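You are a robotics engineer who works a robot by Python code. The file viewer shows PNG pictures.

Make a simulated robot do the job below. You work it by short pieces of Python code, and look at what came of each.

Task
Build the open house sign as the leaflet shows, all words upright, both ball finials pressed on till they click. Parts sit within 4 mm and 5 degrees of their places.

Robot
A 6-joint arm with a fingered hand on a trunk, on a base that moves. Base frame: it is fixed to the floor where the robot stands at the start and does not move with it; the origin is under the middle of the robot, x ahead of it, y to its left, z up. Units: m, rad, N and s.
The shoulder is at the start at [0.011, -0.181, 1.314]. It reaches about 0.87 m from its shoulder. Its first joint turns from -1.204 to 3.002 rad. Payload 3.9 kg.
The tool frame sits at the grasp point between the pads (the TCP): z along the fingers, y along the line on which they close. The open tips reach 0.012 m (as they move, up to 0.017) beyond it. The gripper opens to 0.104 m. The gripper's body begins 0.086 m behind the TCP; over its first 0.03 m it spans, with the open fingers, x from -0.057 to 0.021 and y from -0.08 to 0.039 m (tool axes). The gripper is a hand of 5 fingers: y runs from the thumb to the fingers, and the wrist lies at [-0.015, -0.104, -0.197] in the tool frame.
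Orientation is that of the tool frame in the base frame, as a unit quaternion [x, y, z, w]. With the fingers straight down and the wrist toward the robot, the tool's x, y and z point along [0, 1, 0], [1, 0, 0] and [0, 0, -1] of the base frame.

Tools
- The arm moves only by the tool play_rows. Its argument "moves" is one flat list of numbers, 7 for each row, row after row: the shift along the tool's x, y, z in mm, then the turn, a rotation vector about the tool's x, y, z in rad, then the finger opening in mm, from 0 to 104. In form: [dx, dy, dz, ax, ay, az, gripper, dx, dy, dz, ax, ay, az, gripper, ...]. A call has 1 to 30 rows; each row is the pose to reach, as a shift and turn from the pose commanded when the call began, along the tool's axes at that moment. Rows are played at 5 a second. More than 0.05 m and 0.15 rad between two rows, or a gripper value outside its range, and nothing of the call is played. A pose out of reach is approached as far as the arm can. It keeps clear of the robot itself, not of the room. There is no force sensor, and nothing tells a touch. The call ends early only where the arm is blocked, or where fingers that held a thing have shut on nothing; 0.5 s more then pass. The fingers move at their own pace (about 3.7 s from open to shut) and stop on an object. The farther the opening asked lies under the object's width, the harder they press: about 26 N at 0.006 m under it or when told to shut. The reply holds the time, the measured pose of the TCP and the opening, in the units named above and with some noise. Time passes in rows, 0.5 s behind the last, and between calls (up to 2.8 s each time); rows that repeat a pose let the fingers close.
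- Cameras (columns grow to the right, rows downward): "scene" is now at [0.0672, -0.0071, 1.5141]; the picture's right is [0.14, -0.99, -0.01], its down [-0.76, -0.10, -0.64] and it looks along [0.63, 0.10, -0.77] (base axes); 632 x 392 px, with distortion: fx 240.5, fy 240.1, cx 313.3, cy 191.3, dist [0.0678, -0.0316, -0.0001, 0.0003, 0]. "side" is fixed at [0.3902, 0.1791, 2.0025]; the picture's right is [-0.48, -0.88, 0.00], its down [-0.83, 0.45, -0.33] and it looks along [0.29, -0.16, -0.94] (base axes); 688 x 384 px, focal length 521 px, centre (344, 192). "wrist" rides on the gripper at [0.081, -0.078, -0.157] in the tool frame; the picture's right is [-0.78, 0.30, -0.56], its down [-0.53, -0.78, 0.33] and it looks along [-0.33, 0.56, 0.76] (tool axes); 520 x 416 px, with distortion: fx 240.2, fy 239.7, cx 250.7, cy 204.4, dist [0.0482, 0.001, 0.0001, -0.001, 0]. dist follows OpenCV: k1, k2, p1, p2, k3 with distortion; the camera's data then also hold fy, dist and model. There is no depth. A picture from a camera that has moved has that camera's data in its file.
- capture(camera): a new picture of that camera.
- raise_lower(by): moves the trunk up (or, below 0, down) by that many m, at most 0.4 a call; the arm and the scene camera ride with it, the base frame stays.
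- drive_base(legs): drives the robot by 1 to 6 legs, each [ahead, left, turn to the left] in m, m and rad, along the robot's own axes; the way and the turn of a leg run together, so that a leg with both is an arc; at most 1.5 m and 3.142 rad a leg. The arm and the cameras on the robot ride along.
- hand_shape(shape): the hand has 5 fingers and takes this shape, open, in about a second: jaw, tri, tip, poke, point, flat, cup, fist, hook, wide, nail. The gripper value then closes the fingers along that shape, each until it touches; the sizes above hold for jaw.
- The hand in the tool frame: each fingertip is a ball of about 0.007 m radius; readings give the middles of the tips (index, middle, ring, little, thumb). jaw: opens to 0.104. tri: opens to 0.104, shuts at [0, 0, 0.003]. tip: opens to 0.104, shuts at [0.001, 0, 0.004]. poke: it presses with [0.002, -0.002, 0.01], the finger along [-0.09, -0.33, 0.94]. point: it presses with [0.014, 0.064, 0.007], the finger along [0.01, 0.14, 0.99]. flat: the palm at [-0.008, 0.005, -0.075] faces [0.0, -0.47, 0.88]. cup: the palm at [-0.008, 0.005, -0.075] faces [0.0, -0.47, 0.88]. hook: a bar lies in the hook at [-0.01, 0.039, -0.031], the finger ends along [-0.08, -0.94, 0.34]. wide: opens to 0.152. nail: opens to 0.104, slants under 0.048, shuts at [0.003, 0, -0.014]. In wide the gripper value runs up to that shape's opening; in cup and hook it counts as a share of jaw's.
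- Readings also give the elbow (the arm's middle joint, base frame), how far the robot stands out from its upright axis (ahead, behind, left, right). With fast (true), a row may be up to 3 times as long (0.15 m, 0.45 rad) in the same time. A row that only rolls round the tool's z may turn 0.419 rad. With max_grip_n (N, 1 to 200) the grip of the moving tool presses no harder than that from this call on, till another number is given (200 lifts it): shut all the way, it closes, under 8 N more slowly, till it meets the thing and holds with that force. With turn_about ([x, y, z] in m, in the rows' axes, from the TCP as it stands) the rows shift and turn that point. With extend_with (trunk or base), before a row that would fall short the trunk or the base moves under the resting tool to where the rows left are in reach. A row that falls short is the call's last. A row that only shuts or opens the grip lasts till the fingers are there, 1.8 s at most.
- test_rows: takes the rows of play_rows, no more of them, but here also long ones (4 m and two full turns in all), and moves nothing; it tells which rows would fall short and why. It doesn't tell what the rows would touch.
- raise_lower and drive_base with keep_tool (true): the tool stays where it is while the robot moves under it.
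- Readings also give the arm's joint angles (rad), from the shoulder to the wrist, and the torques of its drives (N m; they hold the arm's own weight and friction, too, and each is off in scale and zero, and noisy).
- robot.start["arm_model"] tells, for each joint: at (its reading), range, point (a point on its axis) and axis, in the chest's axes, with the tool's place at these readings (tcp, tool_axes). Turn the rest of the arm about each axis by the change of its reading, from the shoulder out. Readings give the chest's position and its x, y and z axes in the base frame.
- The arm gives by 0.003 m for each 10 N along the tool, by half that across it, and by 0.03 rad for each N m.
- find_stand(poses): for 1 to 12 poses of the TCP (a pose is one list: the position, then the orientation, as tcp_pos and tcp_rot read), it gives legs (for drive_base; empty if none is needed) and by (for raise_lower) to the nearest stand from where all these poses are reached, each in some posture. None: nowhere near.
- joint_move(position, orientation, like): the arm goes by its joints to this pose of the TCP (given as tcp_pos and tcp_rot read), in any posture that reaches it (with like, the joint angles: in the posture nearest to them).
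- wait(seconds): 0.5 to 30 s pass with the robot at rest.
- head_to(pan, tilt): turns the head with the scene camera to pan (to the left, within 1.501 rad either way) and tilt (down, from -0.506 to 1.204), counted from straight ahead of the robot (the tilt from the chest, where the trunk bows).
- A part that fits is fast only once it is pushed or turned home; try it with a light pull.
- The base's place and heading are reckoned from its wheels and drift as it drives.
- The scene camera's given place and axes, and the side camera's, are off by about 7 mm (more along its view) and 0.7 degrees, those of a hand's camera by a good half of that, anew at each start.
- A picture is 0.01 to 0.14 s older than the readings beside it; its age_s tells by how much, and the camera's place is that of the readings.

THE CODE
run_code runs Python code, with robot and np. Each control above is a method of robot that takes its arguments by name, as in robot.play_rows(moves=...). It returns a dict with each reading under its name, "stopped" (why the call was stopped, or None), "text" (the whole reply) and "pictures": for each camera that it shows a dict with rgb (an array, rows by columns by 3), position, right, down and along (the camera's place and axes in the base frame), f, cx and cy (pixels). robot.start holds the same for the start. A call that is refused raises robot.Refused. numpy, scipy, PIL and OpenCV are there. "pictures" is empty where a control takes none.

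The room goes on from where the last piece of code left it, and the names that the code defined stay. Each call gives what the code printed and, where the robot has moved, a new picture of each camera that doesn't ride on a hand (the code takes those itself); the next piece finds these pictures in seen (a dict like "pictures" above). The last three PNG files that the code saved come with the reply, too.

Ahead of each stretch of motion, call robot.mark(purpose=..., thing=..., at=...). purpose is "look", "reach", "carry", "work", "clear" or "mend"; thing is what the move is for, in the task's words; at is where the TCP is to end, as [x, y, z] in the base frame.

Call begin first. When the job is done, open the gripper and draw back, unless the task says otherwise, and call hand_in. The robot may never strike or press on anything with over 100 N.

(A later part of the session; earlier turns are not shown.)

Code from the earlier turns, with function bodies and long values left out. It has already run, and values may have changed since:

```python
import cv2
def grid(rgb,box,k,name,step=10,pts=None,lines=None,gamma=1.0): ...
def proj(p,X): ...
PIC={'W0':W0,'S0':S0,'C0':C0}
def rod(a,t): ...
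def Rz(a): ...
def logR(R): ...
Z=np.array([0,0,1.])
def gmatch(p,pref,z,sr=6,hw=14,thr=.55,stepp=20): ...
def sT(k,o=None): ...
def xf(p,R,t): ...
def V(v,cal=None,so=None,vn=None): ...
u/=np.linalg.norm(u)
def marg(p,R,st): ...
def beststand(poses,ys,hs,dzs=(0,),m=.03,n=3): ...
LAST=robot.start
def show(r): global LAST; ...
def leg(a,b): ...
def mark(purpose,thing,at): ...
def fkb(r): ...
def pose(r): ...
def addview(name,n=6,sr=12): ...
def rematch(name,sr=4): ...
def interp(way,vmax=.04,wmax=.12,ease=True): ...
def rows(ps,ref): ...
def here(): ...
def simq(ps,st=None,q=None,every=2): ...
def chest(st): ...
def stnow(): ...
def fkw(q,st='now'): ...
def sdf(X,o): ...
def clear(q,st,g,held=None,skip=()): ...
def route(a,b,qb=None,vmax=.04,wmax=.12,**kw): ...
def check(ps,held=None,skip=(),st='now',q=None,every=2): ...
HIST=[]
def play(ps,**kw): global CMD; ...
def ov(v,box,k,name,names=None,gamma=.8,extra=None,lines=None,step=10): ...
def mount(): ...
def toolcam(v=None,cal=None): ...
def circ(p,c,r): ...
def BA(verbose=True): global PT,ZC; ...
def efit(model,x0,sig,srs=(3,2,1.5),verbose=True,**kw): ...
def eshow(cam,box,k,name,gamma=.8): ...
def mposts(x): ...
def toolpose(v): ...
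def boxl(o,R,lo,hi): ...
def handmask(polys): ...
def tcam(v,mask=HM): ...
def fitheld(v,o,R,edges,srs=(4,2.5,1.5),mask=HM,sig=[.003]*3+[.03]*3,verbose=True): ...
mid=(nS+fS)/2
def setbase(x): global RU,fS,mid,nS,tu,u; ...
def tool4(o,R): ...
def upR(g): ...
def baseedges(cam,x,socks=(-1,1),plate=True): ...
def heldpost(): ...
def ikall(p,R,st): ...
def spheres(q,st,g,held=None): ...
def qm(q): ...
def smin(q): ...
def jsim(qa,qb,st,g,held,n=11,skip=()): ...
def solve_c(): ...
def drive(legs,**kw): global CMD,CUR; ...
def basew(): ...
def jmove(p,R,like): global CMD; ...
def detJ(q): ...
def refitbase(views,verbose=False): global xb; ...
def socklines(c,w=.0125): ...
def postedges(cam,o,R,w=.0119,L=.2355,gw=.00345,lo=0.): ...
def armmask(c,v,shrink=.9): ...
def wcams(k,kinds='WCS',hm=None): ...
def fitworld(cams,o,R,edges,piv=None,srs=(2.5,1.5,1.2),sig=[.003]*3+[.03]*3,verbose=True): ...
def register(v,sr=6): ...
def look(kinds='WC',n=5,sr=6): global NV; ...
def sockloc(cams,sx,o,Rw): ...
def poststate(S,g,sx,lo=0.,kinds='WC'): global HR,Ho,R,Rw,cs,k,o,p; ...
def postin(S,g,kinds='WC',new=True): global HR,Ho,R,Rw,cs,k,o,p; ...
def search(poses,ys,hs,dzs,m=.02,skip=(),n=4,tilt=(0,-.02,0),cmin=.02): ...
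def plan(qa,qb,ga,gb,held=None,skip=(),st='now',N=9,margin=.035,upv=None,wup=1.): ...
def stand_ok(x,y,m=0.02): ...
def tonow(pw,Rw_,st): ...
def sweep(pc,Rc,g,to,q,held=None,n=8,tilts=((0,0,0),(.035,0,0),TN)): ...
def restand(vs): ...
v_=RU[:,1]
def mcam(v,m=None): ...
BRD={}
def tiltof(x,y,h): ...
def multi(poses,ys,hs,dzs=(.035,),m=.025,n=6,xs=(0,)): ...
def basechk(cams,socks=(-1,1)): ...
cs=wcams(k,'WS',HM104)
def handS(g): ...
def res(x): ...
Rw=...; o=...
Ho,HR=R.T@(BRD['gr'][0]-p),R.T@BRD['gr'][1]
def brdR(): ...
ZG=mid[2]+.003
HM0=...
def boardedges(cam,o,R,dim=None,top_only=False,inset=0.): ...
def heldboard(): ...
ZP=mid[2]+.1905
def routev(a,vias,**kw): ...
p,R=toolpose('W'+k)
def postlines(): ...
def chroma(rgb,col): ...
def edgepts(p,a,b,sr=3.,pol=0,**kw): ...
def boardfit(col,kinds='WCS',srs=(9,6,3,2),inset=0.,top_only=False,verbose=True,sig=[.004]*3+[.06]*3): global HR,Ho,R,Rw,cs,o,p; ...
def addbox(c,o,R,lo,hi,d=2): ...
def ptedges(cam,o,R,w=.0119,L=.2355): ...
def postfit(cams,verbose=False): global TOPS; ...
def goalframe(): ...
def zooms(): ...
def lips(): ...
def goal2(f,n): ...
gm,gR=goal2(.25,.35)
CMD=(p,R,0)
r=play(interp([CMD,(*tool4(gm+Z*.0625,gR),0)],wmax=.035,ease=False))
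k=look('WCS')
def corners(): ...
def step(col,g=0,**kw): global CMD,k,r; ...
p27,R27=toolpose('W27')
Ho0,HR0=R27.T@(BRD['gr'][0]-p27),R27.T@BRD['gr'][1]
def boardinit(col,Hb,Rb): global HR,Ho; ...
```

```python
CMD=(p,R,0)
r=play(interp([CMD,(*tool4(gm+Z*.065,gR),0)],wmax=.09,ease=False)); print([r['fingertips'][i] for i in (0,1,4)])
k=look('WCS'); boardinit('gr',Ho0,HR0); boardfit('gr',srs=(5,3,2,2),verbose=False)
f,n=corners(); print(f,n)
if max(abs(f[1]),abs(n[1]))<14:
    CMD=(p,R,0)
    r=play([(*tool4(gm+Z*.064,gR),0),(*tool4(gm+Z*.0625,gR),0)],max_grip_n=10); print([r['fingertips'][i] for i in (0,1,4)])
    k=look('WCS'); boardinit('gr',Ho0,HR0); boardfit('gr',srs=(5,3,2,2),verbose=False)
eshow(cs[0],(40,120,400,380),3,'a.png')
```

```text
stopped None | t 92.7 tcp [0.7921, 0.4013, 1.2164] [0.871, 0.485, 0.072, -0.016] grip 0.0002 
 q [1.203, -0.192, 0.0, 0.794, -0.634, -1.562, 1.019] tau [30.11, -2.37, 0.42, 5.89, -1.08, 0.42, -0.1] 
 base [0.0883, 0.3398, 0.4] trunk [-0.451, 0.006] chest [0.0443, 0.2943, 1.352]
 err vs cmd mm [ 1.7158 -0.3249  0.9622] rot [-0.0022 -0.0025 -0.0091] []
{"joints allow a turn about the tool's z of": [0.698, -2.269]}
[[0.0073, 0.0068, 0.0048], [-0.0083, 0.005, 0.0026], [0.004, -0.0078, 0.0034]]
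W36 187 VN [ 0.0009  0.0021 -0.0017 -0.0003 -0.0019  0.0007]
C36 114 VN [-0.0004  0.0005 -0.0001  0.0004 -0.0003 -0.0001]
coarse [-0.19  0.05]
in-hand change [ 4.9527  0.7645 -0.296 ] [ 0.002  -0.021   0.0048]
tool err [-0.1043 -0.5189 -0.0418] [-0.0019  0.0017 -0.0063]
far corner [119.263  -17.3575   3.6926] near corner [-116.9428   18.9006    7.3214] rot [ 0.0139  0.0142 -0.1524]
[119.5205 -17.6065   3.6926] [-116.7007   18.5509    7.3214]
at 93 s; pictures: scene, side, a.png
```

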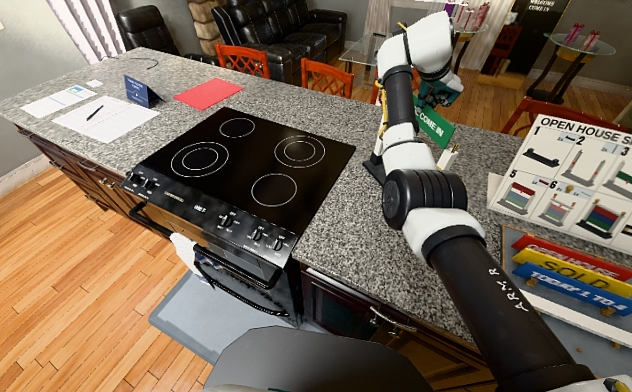

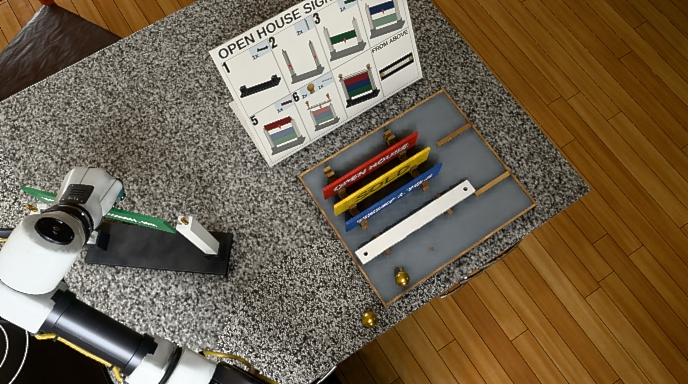

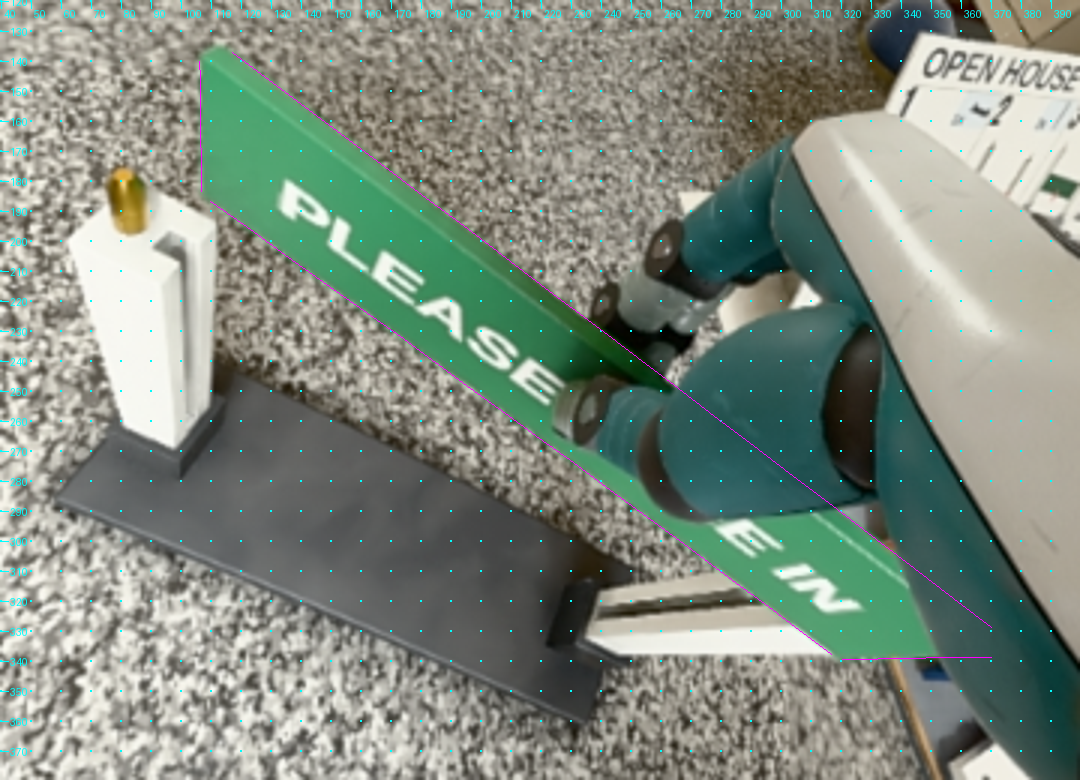

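```python
CMD=(p,R,0)
r=play([(p+Z*.001,Rz(-.035)@R,0)],max_grip_n=8); print([r['fingertips'][i] for i in (0,1,4)])
k=look('WCS'); boardinit('gr',Ho0,HR0); boardfit('gr',srs=(5,3,2,2),verbose=False)
eshow(cs[0],(40,120,400,380),3,'a.png')
```

```text
stopped None | t 93.4 tcp [0.7909, 0.4012, 1.2176] [0.88, 0.47, 0.071, -0.017] grip 0.0002 
 q [1.218, -0.195, 0.0, 0.763, -0.644, -1.571, 1.061] tau [30.4, -1.93, 0.38, 5.77, -1.13, 0.4, -0.16] 
 base [0.0883, 0.3399, 0.4] trunk [-0.451, 0.006] chest [0.0443, 0.2944, 1.352]
 err vs cmd mm [ 0.1444 -0.0448  1.204 ] rot [ 0.0029  0.0025 -0.0024] []
{"joints allow a turn about the tool's z of": [0.698, -2.269]}
[[0.0088, 0.0039, 0.0037], [-0.0093, 0.0101, 0.0039], [-0.0043, -0.0087, 0.0035]]
W37 209 VN [ 0.0013  0.0019 -0.0009 -0.0006 -0.0016 -0.0005]
C37 109 VN [-0.0004  0.0005 -0.0001  0.0005 -0.0003 -0.0002]
coarse [0.21 0.05]
in-hand change [-0.4857  0.3621  0.3611] [ 0.009   0.0474 -0.0125]
tool err [0.5004 0.4613 0.3911] [ 0.004  -0.0019 -0.0002]
far corner [115.2645  28.5132  10.4788] near corner [-117.0817  -26.614     0.6182] rot [ 0.0195 -0.0394  0.2332]
at 93 s; pictures: scene, side, a.png
```

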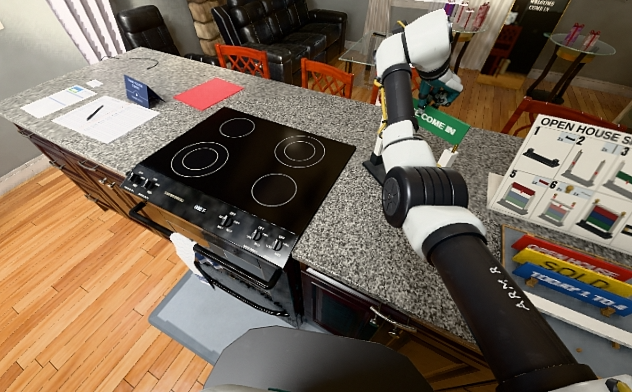

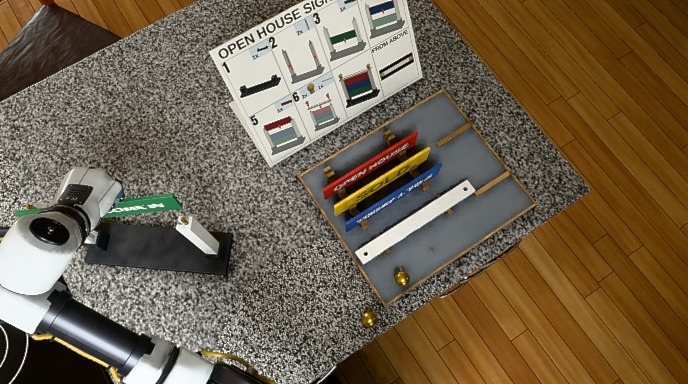

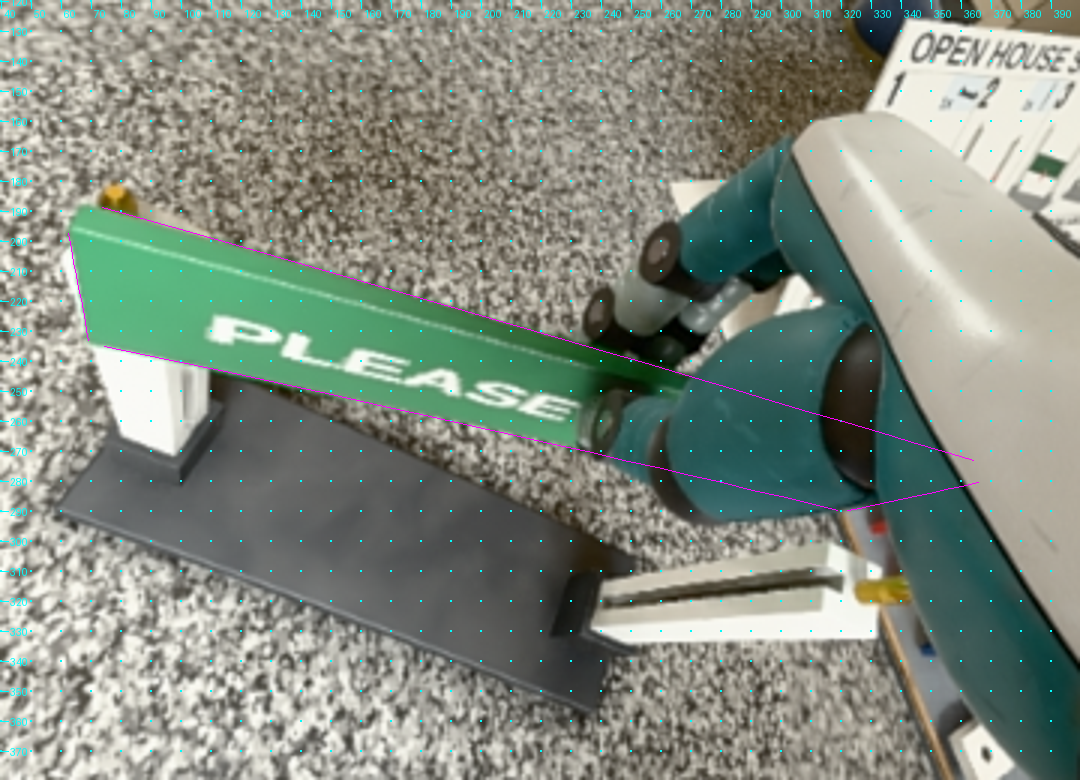

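```python
CMD=(p,R,0)
r=play([(*tool4(gm+Z*.066,Rz(a)@gR),0) for a in (.2,.12,.04,0)]); print([r['fingertips'][i] for i in (0,1,4)])
k=look('WCS'); boardinit('gr',Ho0,HR0); boardfit('gr',srs=(5,3,2,2),verbose=False)
eshow(cs[0],(40,120,400,380),3,'a.png')
```

```text
stopped None | t 95.5 tcp [0.7925, 0.404, 1.2166] [0.928, 0.368, 0.064, 0.007] grip 0.0002 
 q [1.358, -0.216, 0.0, 0.433, -0.742, -1.58, 1.363] tau [30.76, -1.91, 0.36, 5.99, -1.27, 0.24, -0.17] 
 base [0.0883, 0.3398, 0.4] trunk [-0.451, 0.006] chest [0.0444, 0.2944, 1.352]
 err vs cmd mm [ 0.5515  0.3869 -0.603 ] rot [ 0.0059 -0.0061  0.0034] []
{"joints allow a turn about the tool's z of": [0.349, -2.443]}
[[0.0101, 0.0064, 0.0049], [-0.0091, 0.0088, 0.0038], [-0.0022, -0.0078, 0.004]]
W38 190 VN [ 0.0005  0.0019 -0.0018 -0.0002  0.     -0.0009]
C38 110 VN [-0.0005  0.0004 -0.0001  0.0003 -0.0003 -0.0002]
coarse [0.11 0.  ]
in-hand change [-0.1685  1.3471  0.8088] [ 0.0354  0.0448 -0.0191]
tool err [-0.0131  0.3839 -0.8417] [-0.0031 -0.0071  0.0055]
far corner [119.5872 -11.1865   6.1793] near corner [-118.5311    9.1109    3.2325] rot [-0.0272 -0.0112 -0.0852]
at 96 s; pictures: scene, side, a.png
```

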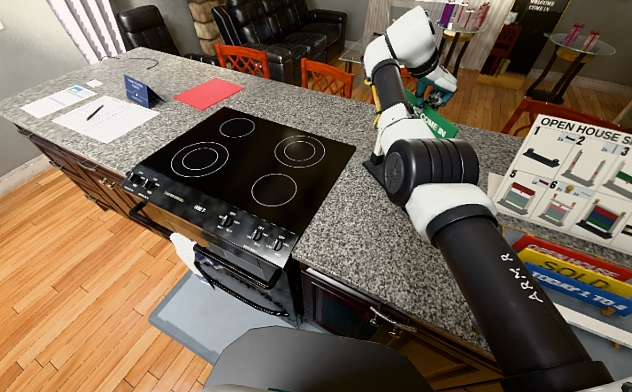

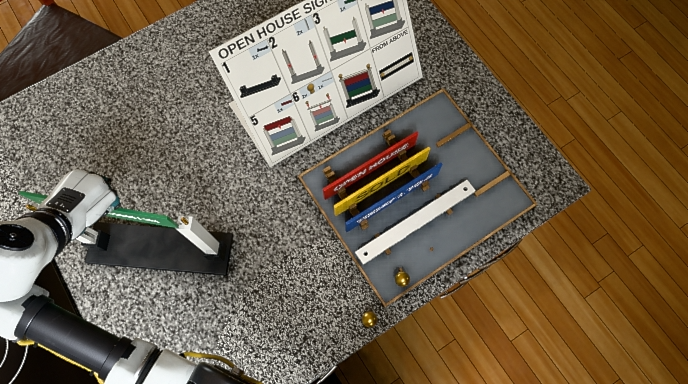

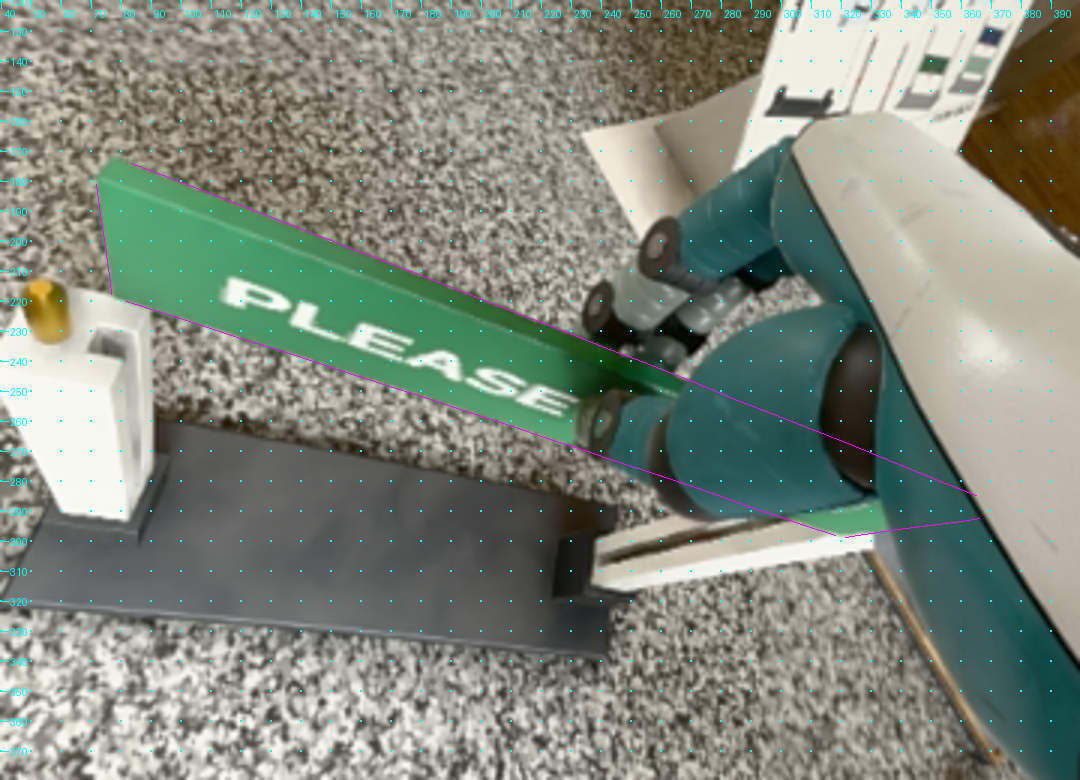

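```python
import inspect
k=look('WCS'); boardfit('gr',verbose=False)
print(corners())
from PIL import Image
Image.fromarray(PIC['W'+k]['rgb'].astype(np.uint8)).resize((1040,832),Image.LANCZOS).save('a.png')
print({kk:LAST[kk] for kk in LAST if kk not in('pictures','text')})
```

```text
W39 190 VN [ 0.0006  0.0019 -0.0018 -0.0002  0.     -0.0009]
C39 110 VN [-0.0005  0.0004 -0.0001  0.0003 -0.0003 -0.0002]
in-hand change [-0.0071 -0.0108 -0.0233] [-0.0002  0.0003 -0.0002]
tool err [-0.0148  0.3805 -0.8403] [-0.0031 -0.0071  0.0055]
far corner [119.5919 -11.172    6.2286] near corner [-118.5293    9.0834    3.2305] rot [-0.0274 -0.0114 -0.085 ]
(array([119.8468, -11.4208,   6.2286]), array([-118.2831,    8.733 ,    3.2305]))
{'stopped': None, 'clock': 95.5, 'tcp_pos': [0.7925, 0.404, 1.2166], 'tcp_rot': [0.928, 0.368, 0.064, 0.007], 'grip_width': 0.0002, 'shape': 'tri', 'fingertips': [[0.0101, 0.0064, 0.0049], [-0.0091, 0.0088, 0.0038], [-0.0259, -0.0042, -0.0642], [-0.0378, -0.0056, -0.0714], [-0.0022, -0.0078, 0.004]], 'joint angles': [1.358, -0.216, 0.0, 0.433, -0.742, -1.58, 1.363], 'joint torques': [30.76, -1.91, 0.36, 5.99, -1.27, 0.24, -0.17], 'elbow': [0.4399, 0.3738, 1.3095], "joints allow a turn about the tool's z of": [0.349, -2.443], 'trunk travel left (down, up)': [-0.451, 0.006], 'robot x, y, heading': [0.0883, 0.3398, 0.4], 'stands out': [0.696, 0.319, 0.283, 0.29], 'chest position': [0.0444, 0.2944, 1.352], 'chest axes': [[0.919, 0.3934, 0.0238], [-0.3939, 0.919, 0.0194], [-0.0143, -0.0272, 0.9995]], 'head pan, tilt': [0.141, 0.88]}
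at 96 s; pictures: a.png
```

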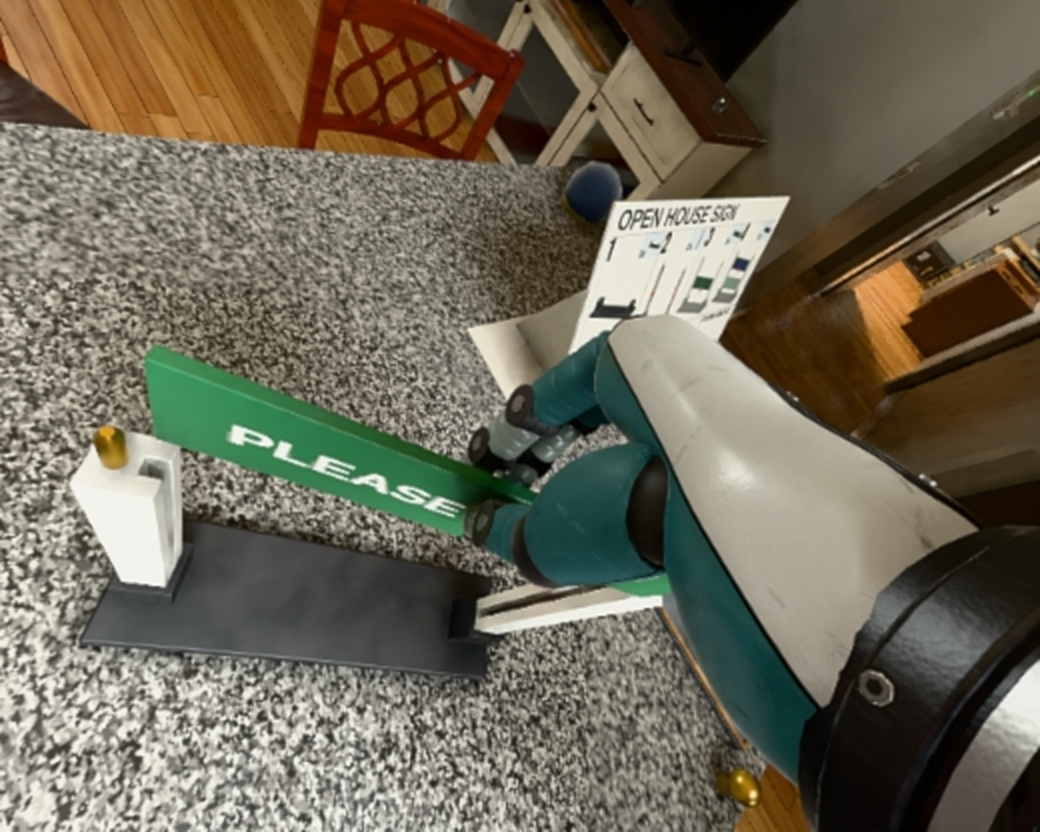

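```python
mark('carry','green board',tool4(gm+Z*.062,gR)[0])
step('gr')
print(logR(HR@HR0.T)@HR0)
```

```text
ALIGN
stopped None | t 97.3 tcp [0.7942, 0.4026, 1.2145] [0.912, 0.406, 0.052, -0.002] grip 0.0002 
 q [1.332, -0.206, 0.0, 0.501, -0.702, -1.576, 1.255] tau [31.51, -1.19, 0.43, 5.89, -1.26, 0.22, -0.18] 
 base [0.0883, 0.3398, 0.4] trunk [-0.451, 0.006] chest [0.0444, 0.2944, 1.352]
 err vs cmd mm [ 2.904  -1.1364  0.8873] rot [-0.0013 -0.0013 -0.0034] []
{"joints allow a turn about the tool's z of": [0.349, -2.269]}
[[0.009, 0.0061, 0.0041], [-0.0092, 0.008, 0.0036], [-0.001, -0.0091, 0.0029]]
W40 195 VN [ 0.0012  0.0015 -0.0003  0.003   0.0025  0.0036]
C40 112 VN [-0.0005  0.0002 -0.0002  0.0002 -0.0002 -0.0002]
in-hand change [ 0.6745 -0.2953 -0.4721] [ 0.0011 -0.0162  0.061 ]
tool err [-0.4571 -1.4062  0.5121] [-0.0056  0.0028 -0.004 ]
far corner [118.3029  -8.4098   1.1746] near corner [-120.1528    7.2728    4.9112] rot [ 0.0033  0.0155 -0.0657]
[ 0.0388 -0.0324  0.0735]
at 97 s; pictures: scene, side
```

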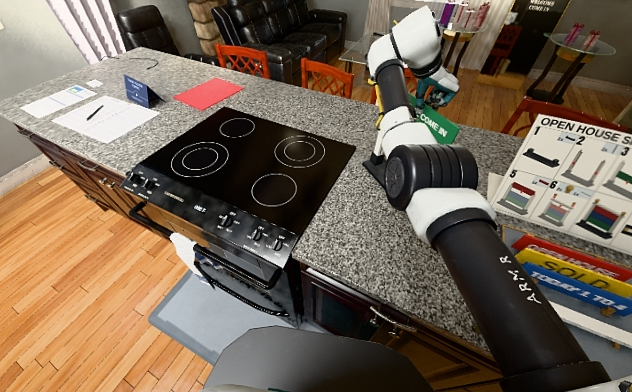

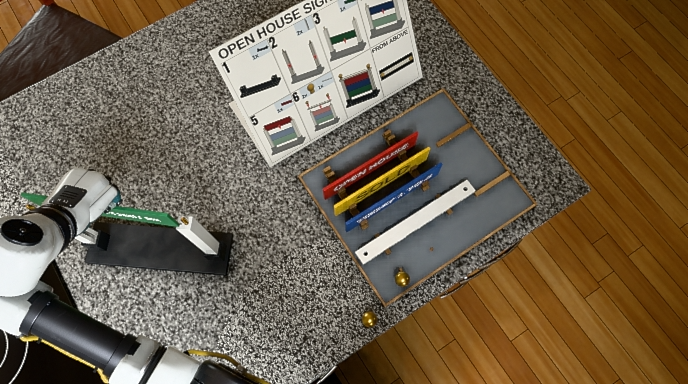

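```python
step('gr')
print(logR(HR@HR0.T)@HR0)
```

```text
ALIGN
stopped None | t 98.1 tcp [0.7918, 0.4025, 1.2148] [0.899, 0.434, 0.056, -0.005] grip 0.0002 
 q [1.283, -0.204, 0.0, 0.609, -0.688, -1.576, 1.169] tau [31.02, -1.46, 0.42, 6.16, -1.2, 0.28, -0.16] 
 base [0.0883, 0.3398, 0.4] trunk [-0.451, 0.006] chest [0.0444, 0.2942, 1.352]
 err vs cmd mm [ 0.5286 -0.7299  1.6846] rot [-0.0013  0.0069 -0.0026] []
{"joints allow a turn about the tool's z of": [0.524, -2.269]}
[[0.009, 0.0061, 0.0041], [-0.0092, 0.008, 0.0036], [-0.001, -0.0091, 0.0029]]
W41 196 VN [ 0.0007  0.0017  0.0001  0.0012 -0.001   0.0012]
C41 109 VN [-0.0005  0.0004 -0.0001  0.0003 -0.0003 -0.0002]
in-hand change [0.0585 0.0149 0.1407] [-0.0002 -0.0008  0.0017]
tool err [-0.0296  0.5209  0.2913] [ 0.0068  0.0061 -0.0008]
far corner [118.9707   0.7565   1.3662] near corner [-120.0227    1.4642    2.9857] rot [ 0.0068  0.0068 -0.003 ]
[ 0.0388 -0.0317  0.0717]
at 98 s; pictures: scene, side
```

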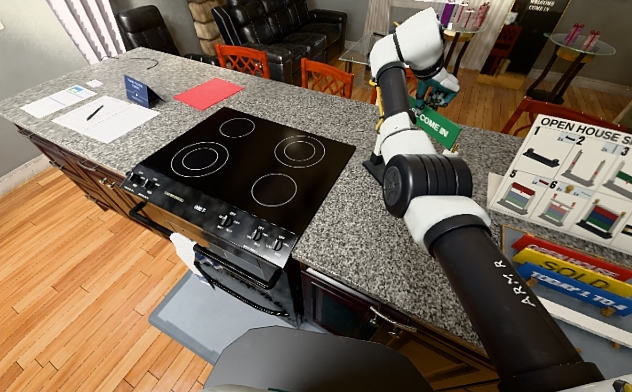

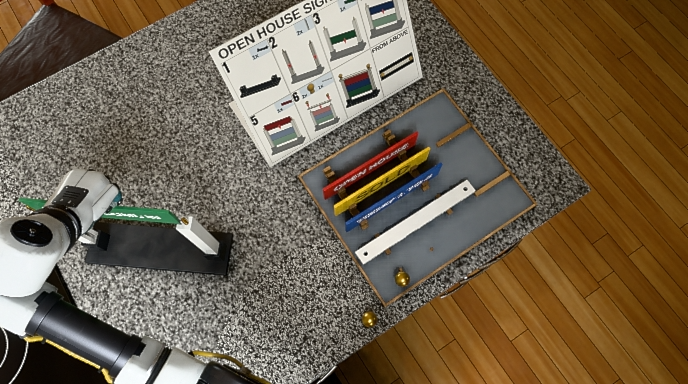

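```python
print(corners())
c=cs[0]
for nm,P_ in (('far',np.r_[(mid+u*.12)[:2],ZP]),('near',np.r_[(mid-u*.12)[:2],ZP])):
    print(nm,[proj(c_,P_[None]) for c_ in cs])
def zz(c,P_,fn,h=35,s=12):
    x,y=proj(c,P_[None])[0]; H,W=c['rgb'].shape[:2]
    x=int(np.clip(x,h,W-h)); y=int(np.clip(y,h,H-h)); grid(c['rgb'],(x-h,y-h,x+h,y+h),s,fn,step=0)
def zooms():
    F_=np.r_[(mid+u*.12)[:2],ZP]; N_=np.r_[(mid-u*.12)[:2],ZP]
    zz(cs[0],F_,'a.png'); zz(cs[0],N_,'b.png'); zz(cs[-1],N_,'c.png')
zooms()
```

```text
(array([119.2205,   0.5074,   1.3662]), array([-119.7732,    1.1132,    2.9857]))
far [array([[ 83.6991, 207.8794]]), array([[391.0999, 105.8279]]), array([[ 40.287 , 209.7881]])]
near [array([[319.2783, 302.6747]]), array([[449.4994, 149.4256]]), array([[180.6541, 221.7203]])]
at 98 s; pictures: a.png, b.png, c.png
```

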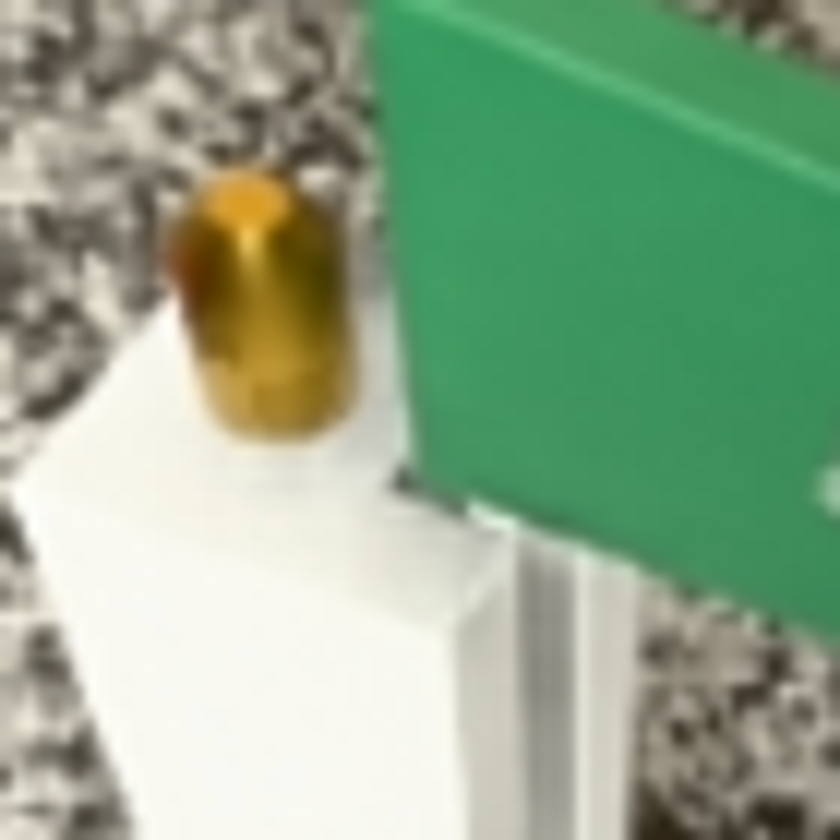

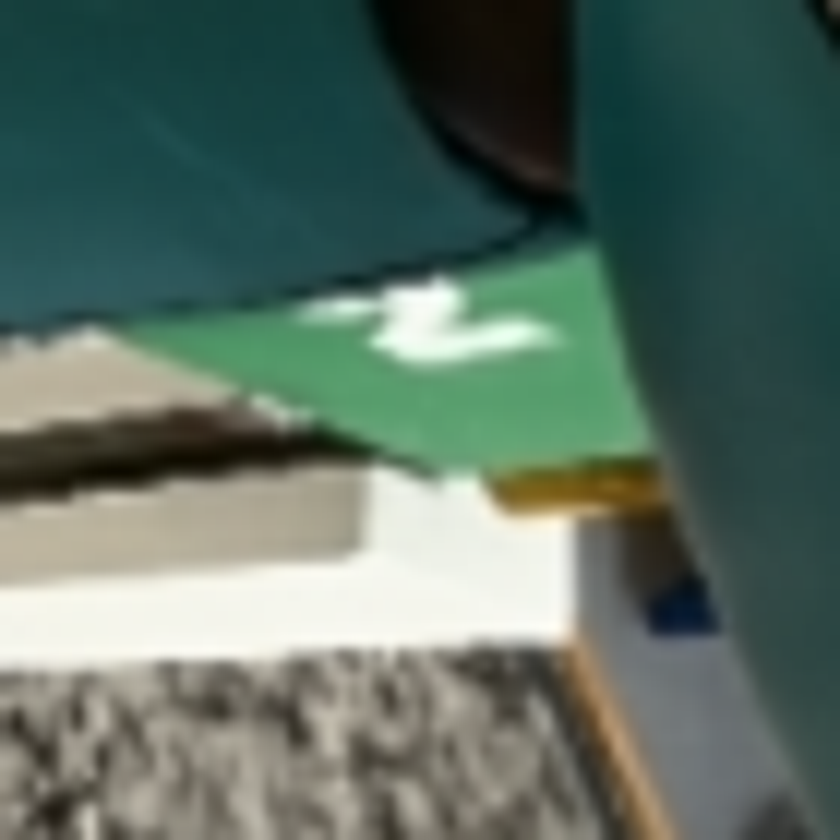

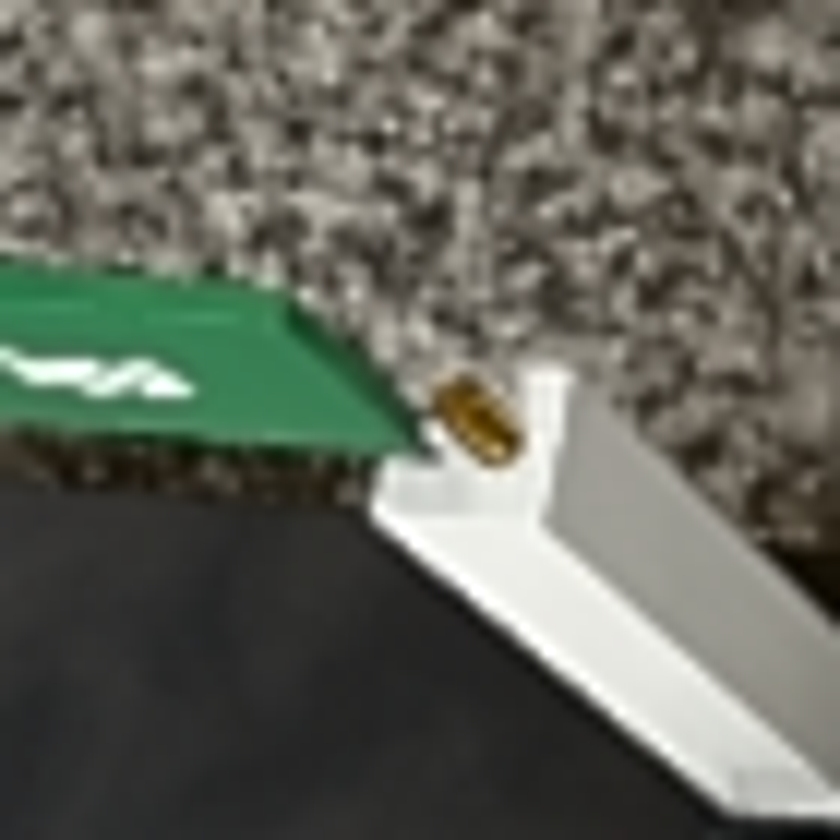

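```python
mark('carry','green board',tool4(np.r_[gm[:2],ZG+.06],gR)[0])
CMD=(p,R,0)
ps=[(*tool4(gm+Z*(.06+x/1000),gR),0) for x in (1.2,-1.5,-4.5,-8)]
r=play(ps); print([r['fingertips'][i] for i in (0,1,4)])
k=look('WCS'); boardfit('gr',inset=.012,verbose=False); zooms()
```

```text
stopped None | t 99.3 tcp [0.7932, 0.4035, 1.204] [0.897, 0.437, 0.061, -0.004] grip 0.0002 
 q [1.248, -0.206, 0.0, 0.639, -0.696, -1.557, 1.169] tau [30.51, -1.44, 0.39, 5.79, -1.21, 0.36, -0.12] 
 base [0.0883, 0.3398, 0.4] trunk [-0.451, 0.006] chest [0.0443, 0.2943, 1.352]
 err vs cmd mm [1.9882 0.3028 0.751 ] rot [ 0.0004 -0.0028  0.0026] []
{"joints allow a turn about the tool's z of": [0.524, -2.269]}
[[0.009, 0.0061, 0.0041], [-0.0092, 0.008, 0.0036], [0.0005, -0.0085, 0.0039]]
W42 197 VN [-0.0003  0.0013 -0.0014  0.0022 -0.      0.0006]
C42 107 VN [-0.0007  0.0002 -0.0002 -0.0001 -0.     -0.0003]
in-hand change [-0.436  -0.4999 -0.1667] [-0.0177  0.0305  0.0102]
tool err [ 0.8457 -0.1824 -0.3919] [-0.0034 -0.0014  0.0042]
far corner [121.4553  -1.4222  -4.5443] near corner [-117.4239    0.1508  -11.9771] rot [-0.0221 -0.031  -0.0069]
at 99 s; pictures: scene, side, a.png, b.png, c.png
```

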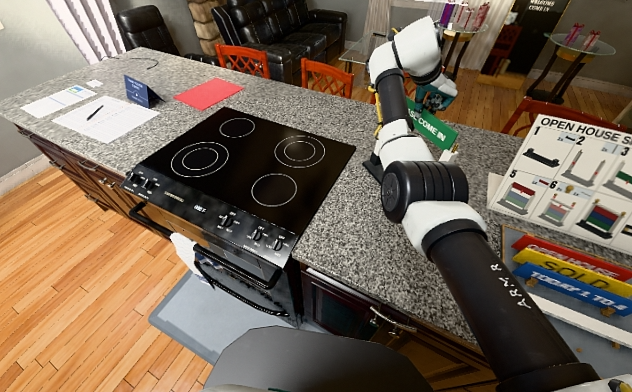

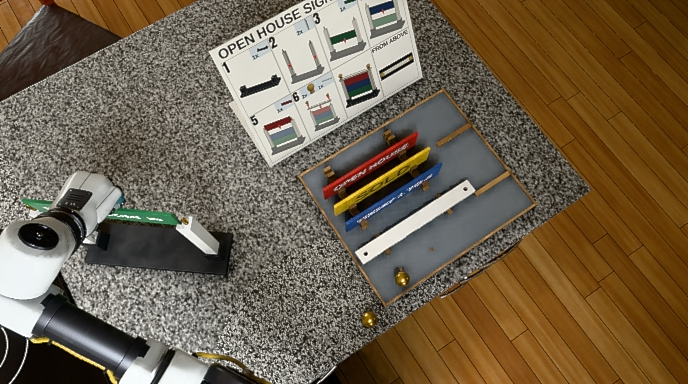

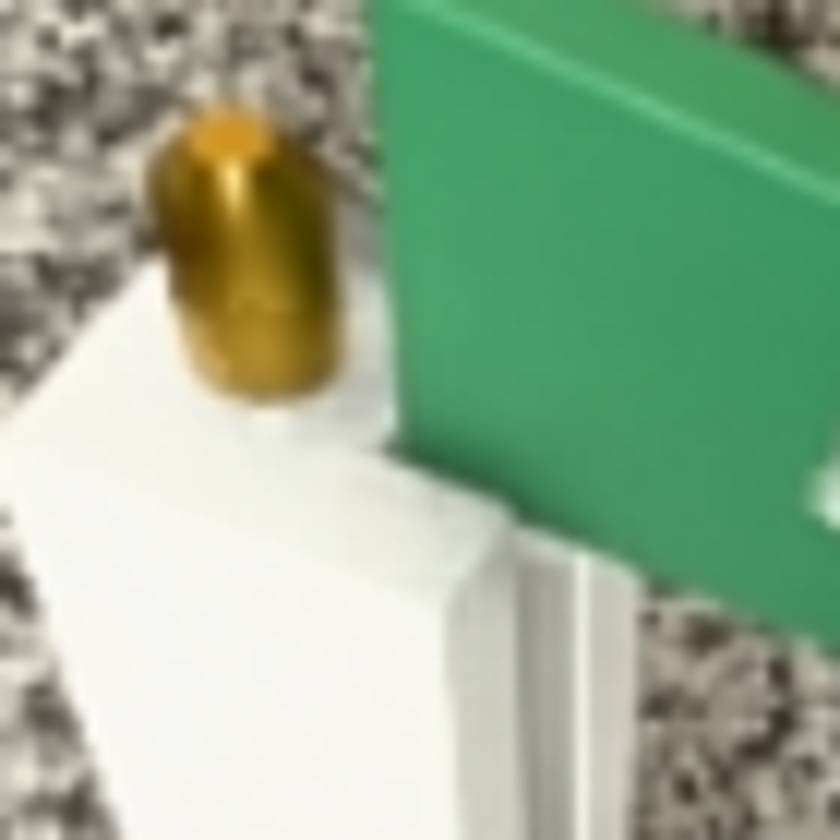

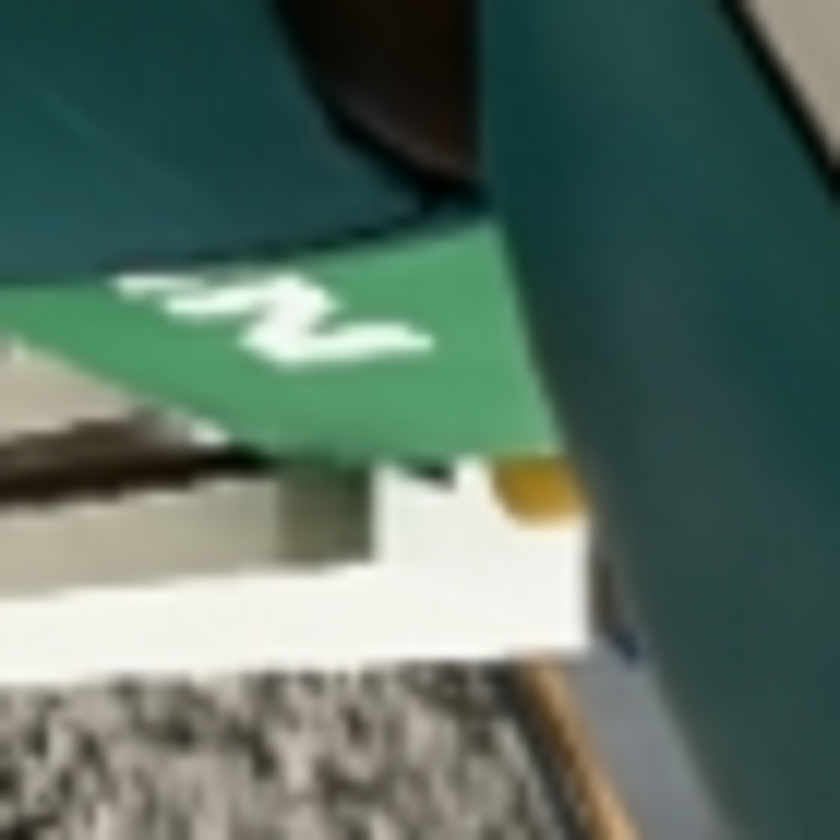

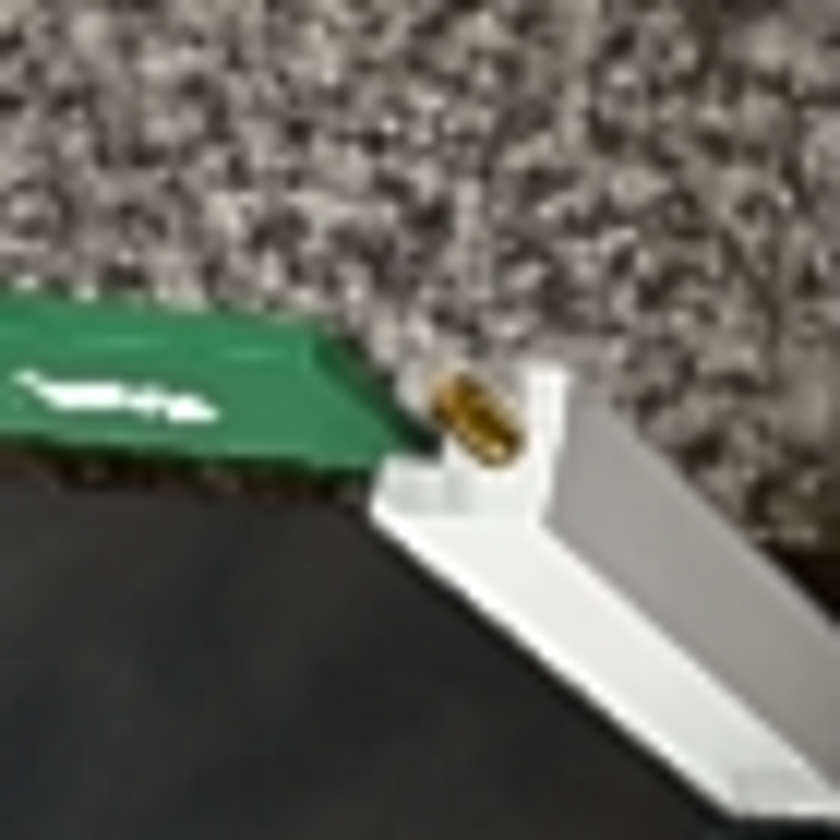

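```python
Image.fromarray(PIC['W'+k]['rgb'].astype(np.uint8)).resize((1040,832),Image.LANCZOS).save('a.png')
im=PIC['W'+k]['rgb'][170:300,35:125].astype(float)
im=np.clip((im-120)/135,0,1)**1.6*255
Image.fromarray(im.astype(np.uint8)).resize((90*8,130*8),Image.BICUBIC).save('b.png')
im=PIC['W39']['rgb'][200:300,30:110].astype(float)
im=np.clip((im-120)/135,0,1)**1.6*255
Image.fromarray(im.astype(np.uint8)).resize((80*10,100*10),Image.BICUBIC).save('c.png')
```

```text
at 99 s; pictures: a.png, b.png, c.png
```

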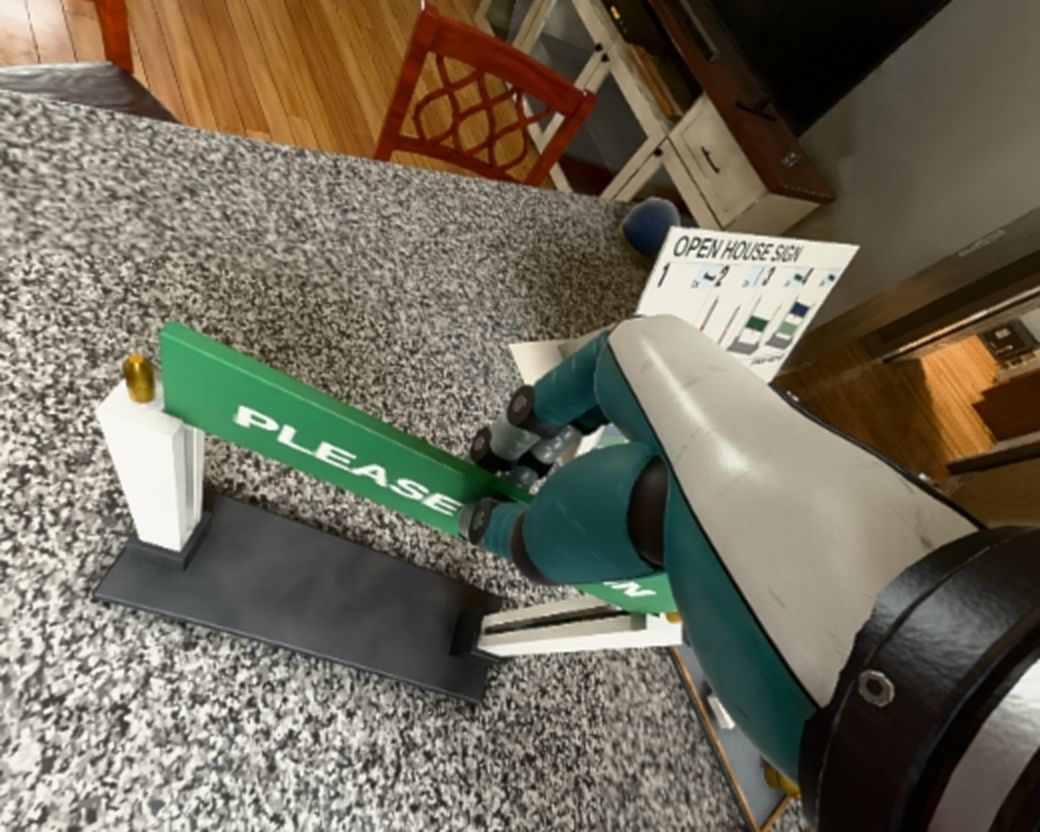

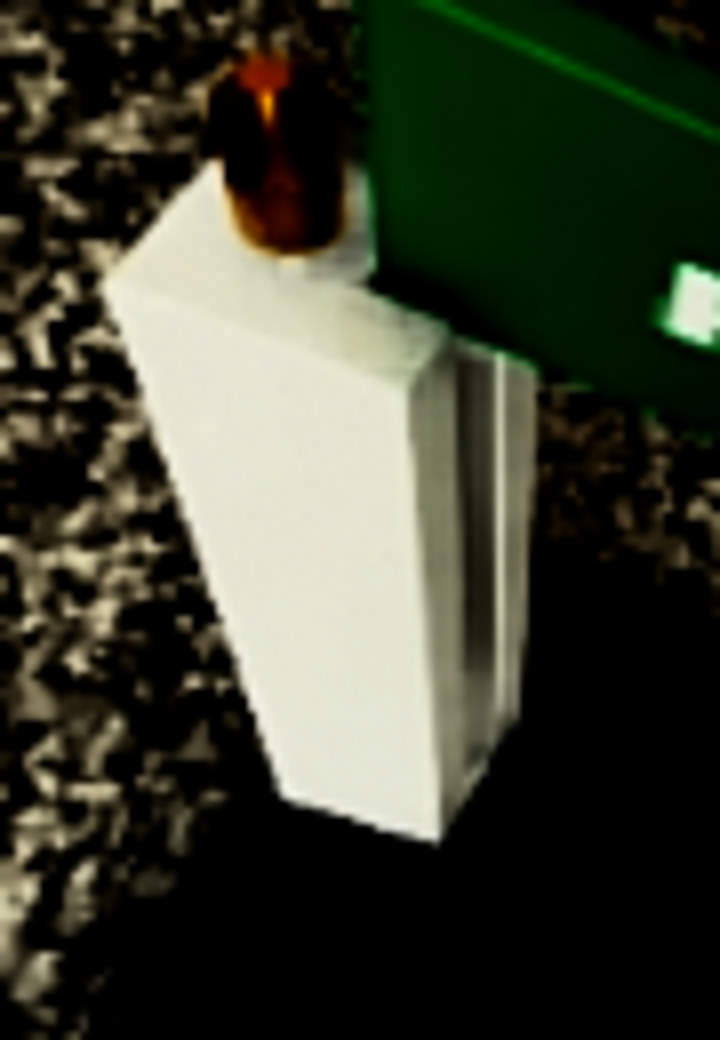

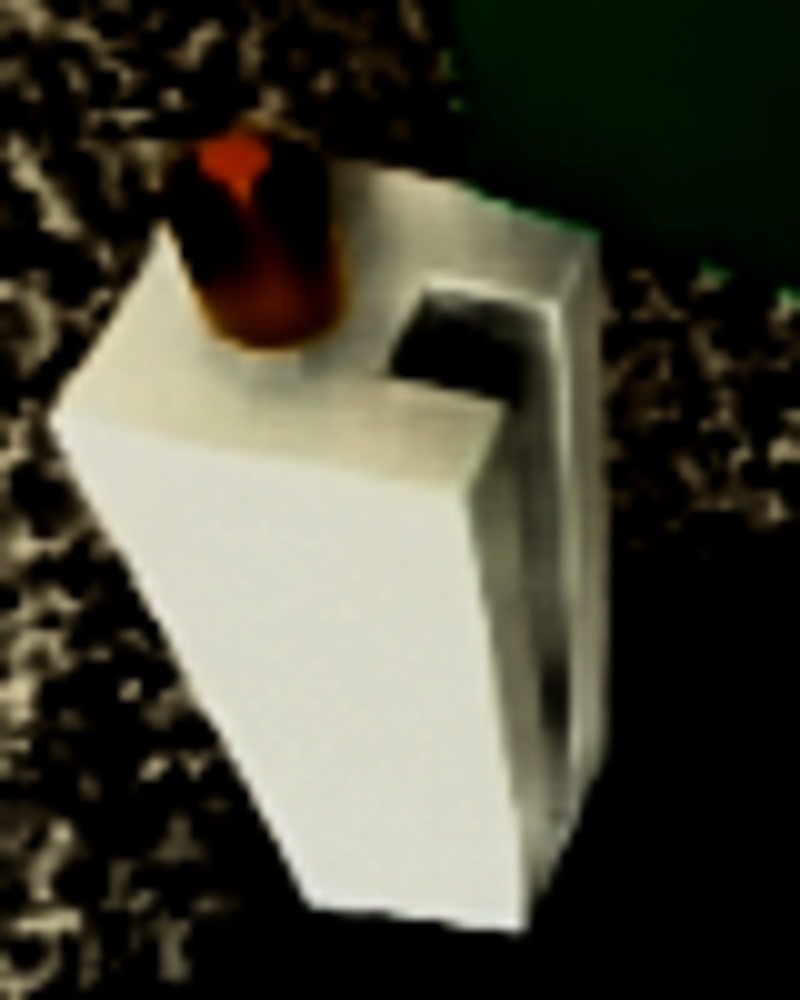

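```python
boardfit('gr',inset=0,srs=(3,2,2),verbose=False)
CMD=(p,R,0)
ps=interp([CMD,(*tool4(gm+Z*(.06-.026),gR),0)],vmax=.006,wmax=.02,ease=False); print(len(ps))
r=play(ps); print([r['fingertips'][i] for i in (0,1,4)])
k=look('WCS'); boardfit('gr',inset=.012,verbose=False); zooms()
```

```text
in-hand change [0.0809 0.1759 0.3313] [ 0.0003 -0.0028  0.0011]
tool err [ 0.8457 -0.1824 -0.3919] [-0.0034 -0.0014  0.0042]
far corner [121.4012  -1.729   -5.1903] near corner [-117.4956    0.1244  -11.9651] rot [-0.0215 -0.0283 -0.0081]
3
stopped None | t 100.2 tcp [0.7924, 0.4024, 1.1863] [0.896, 0.441, 0.046, -0.009] grip 0.0002 
 q [1.241, -0.201, 0.0, 0.606, -0.679, -1.548, 1.171] tau [30.12, -2.36, 0.49, 6.3, -1.32, 0.23, -0.14] 
 base [0.0883, 0.3398, 0.4] trunk [-0.451, 0.006] chest [0.0445, 0.2942, 1.352]
 err vs cmd mm [ 1.1626 -0.7098  0.8977] rot [ 0.0079 -0.0017 -0.0005] []
{"joints allow a turn about the tool's z of": [0.524, -2.269]}
[[0.009, 0.0061, 0.0041], [-0.0092, 0.008, 0.0036], [0.0005, -0.0085, 0.0039]]
W43 201 VN [ 0.0006  0.0014 -0.0006  0.0001  0.0006 -0.0002]
C43 113 VN [-0.0006  0.0002 -0.0002  0.0001 -0.0001 -0.0002]
in-hand change [ 0.0863 -0.4092 -0.3198] [-0.01   -0.0052  0.0003]
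tool err [-0.2639  0.4892  0.0199] [ 0.0037 -0.0054 -0.0009]
far corner [118.9676   0.4834 -25.7219] near corner [-120.0316    1.1079  -25.6139] rot [-0.0059  0.0005 -0.0026]
at 100 s; pictures: scene, side, a.png, b.png, c.png
```

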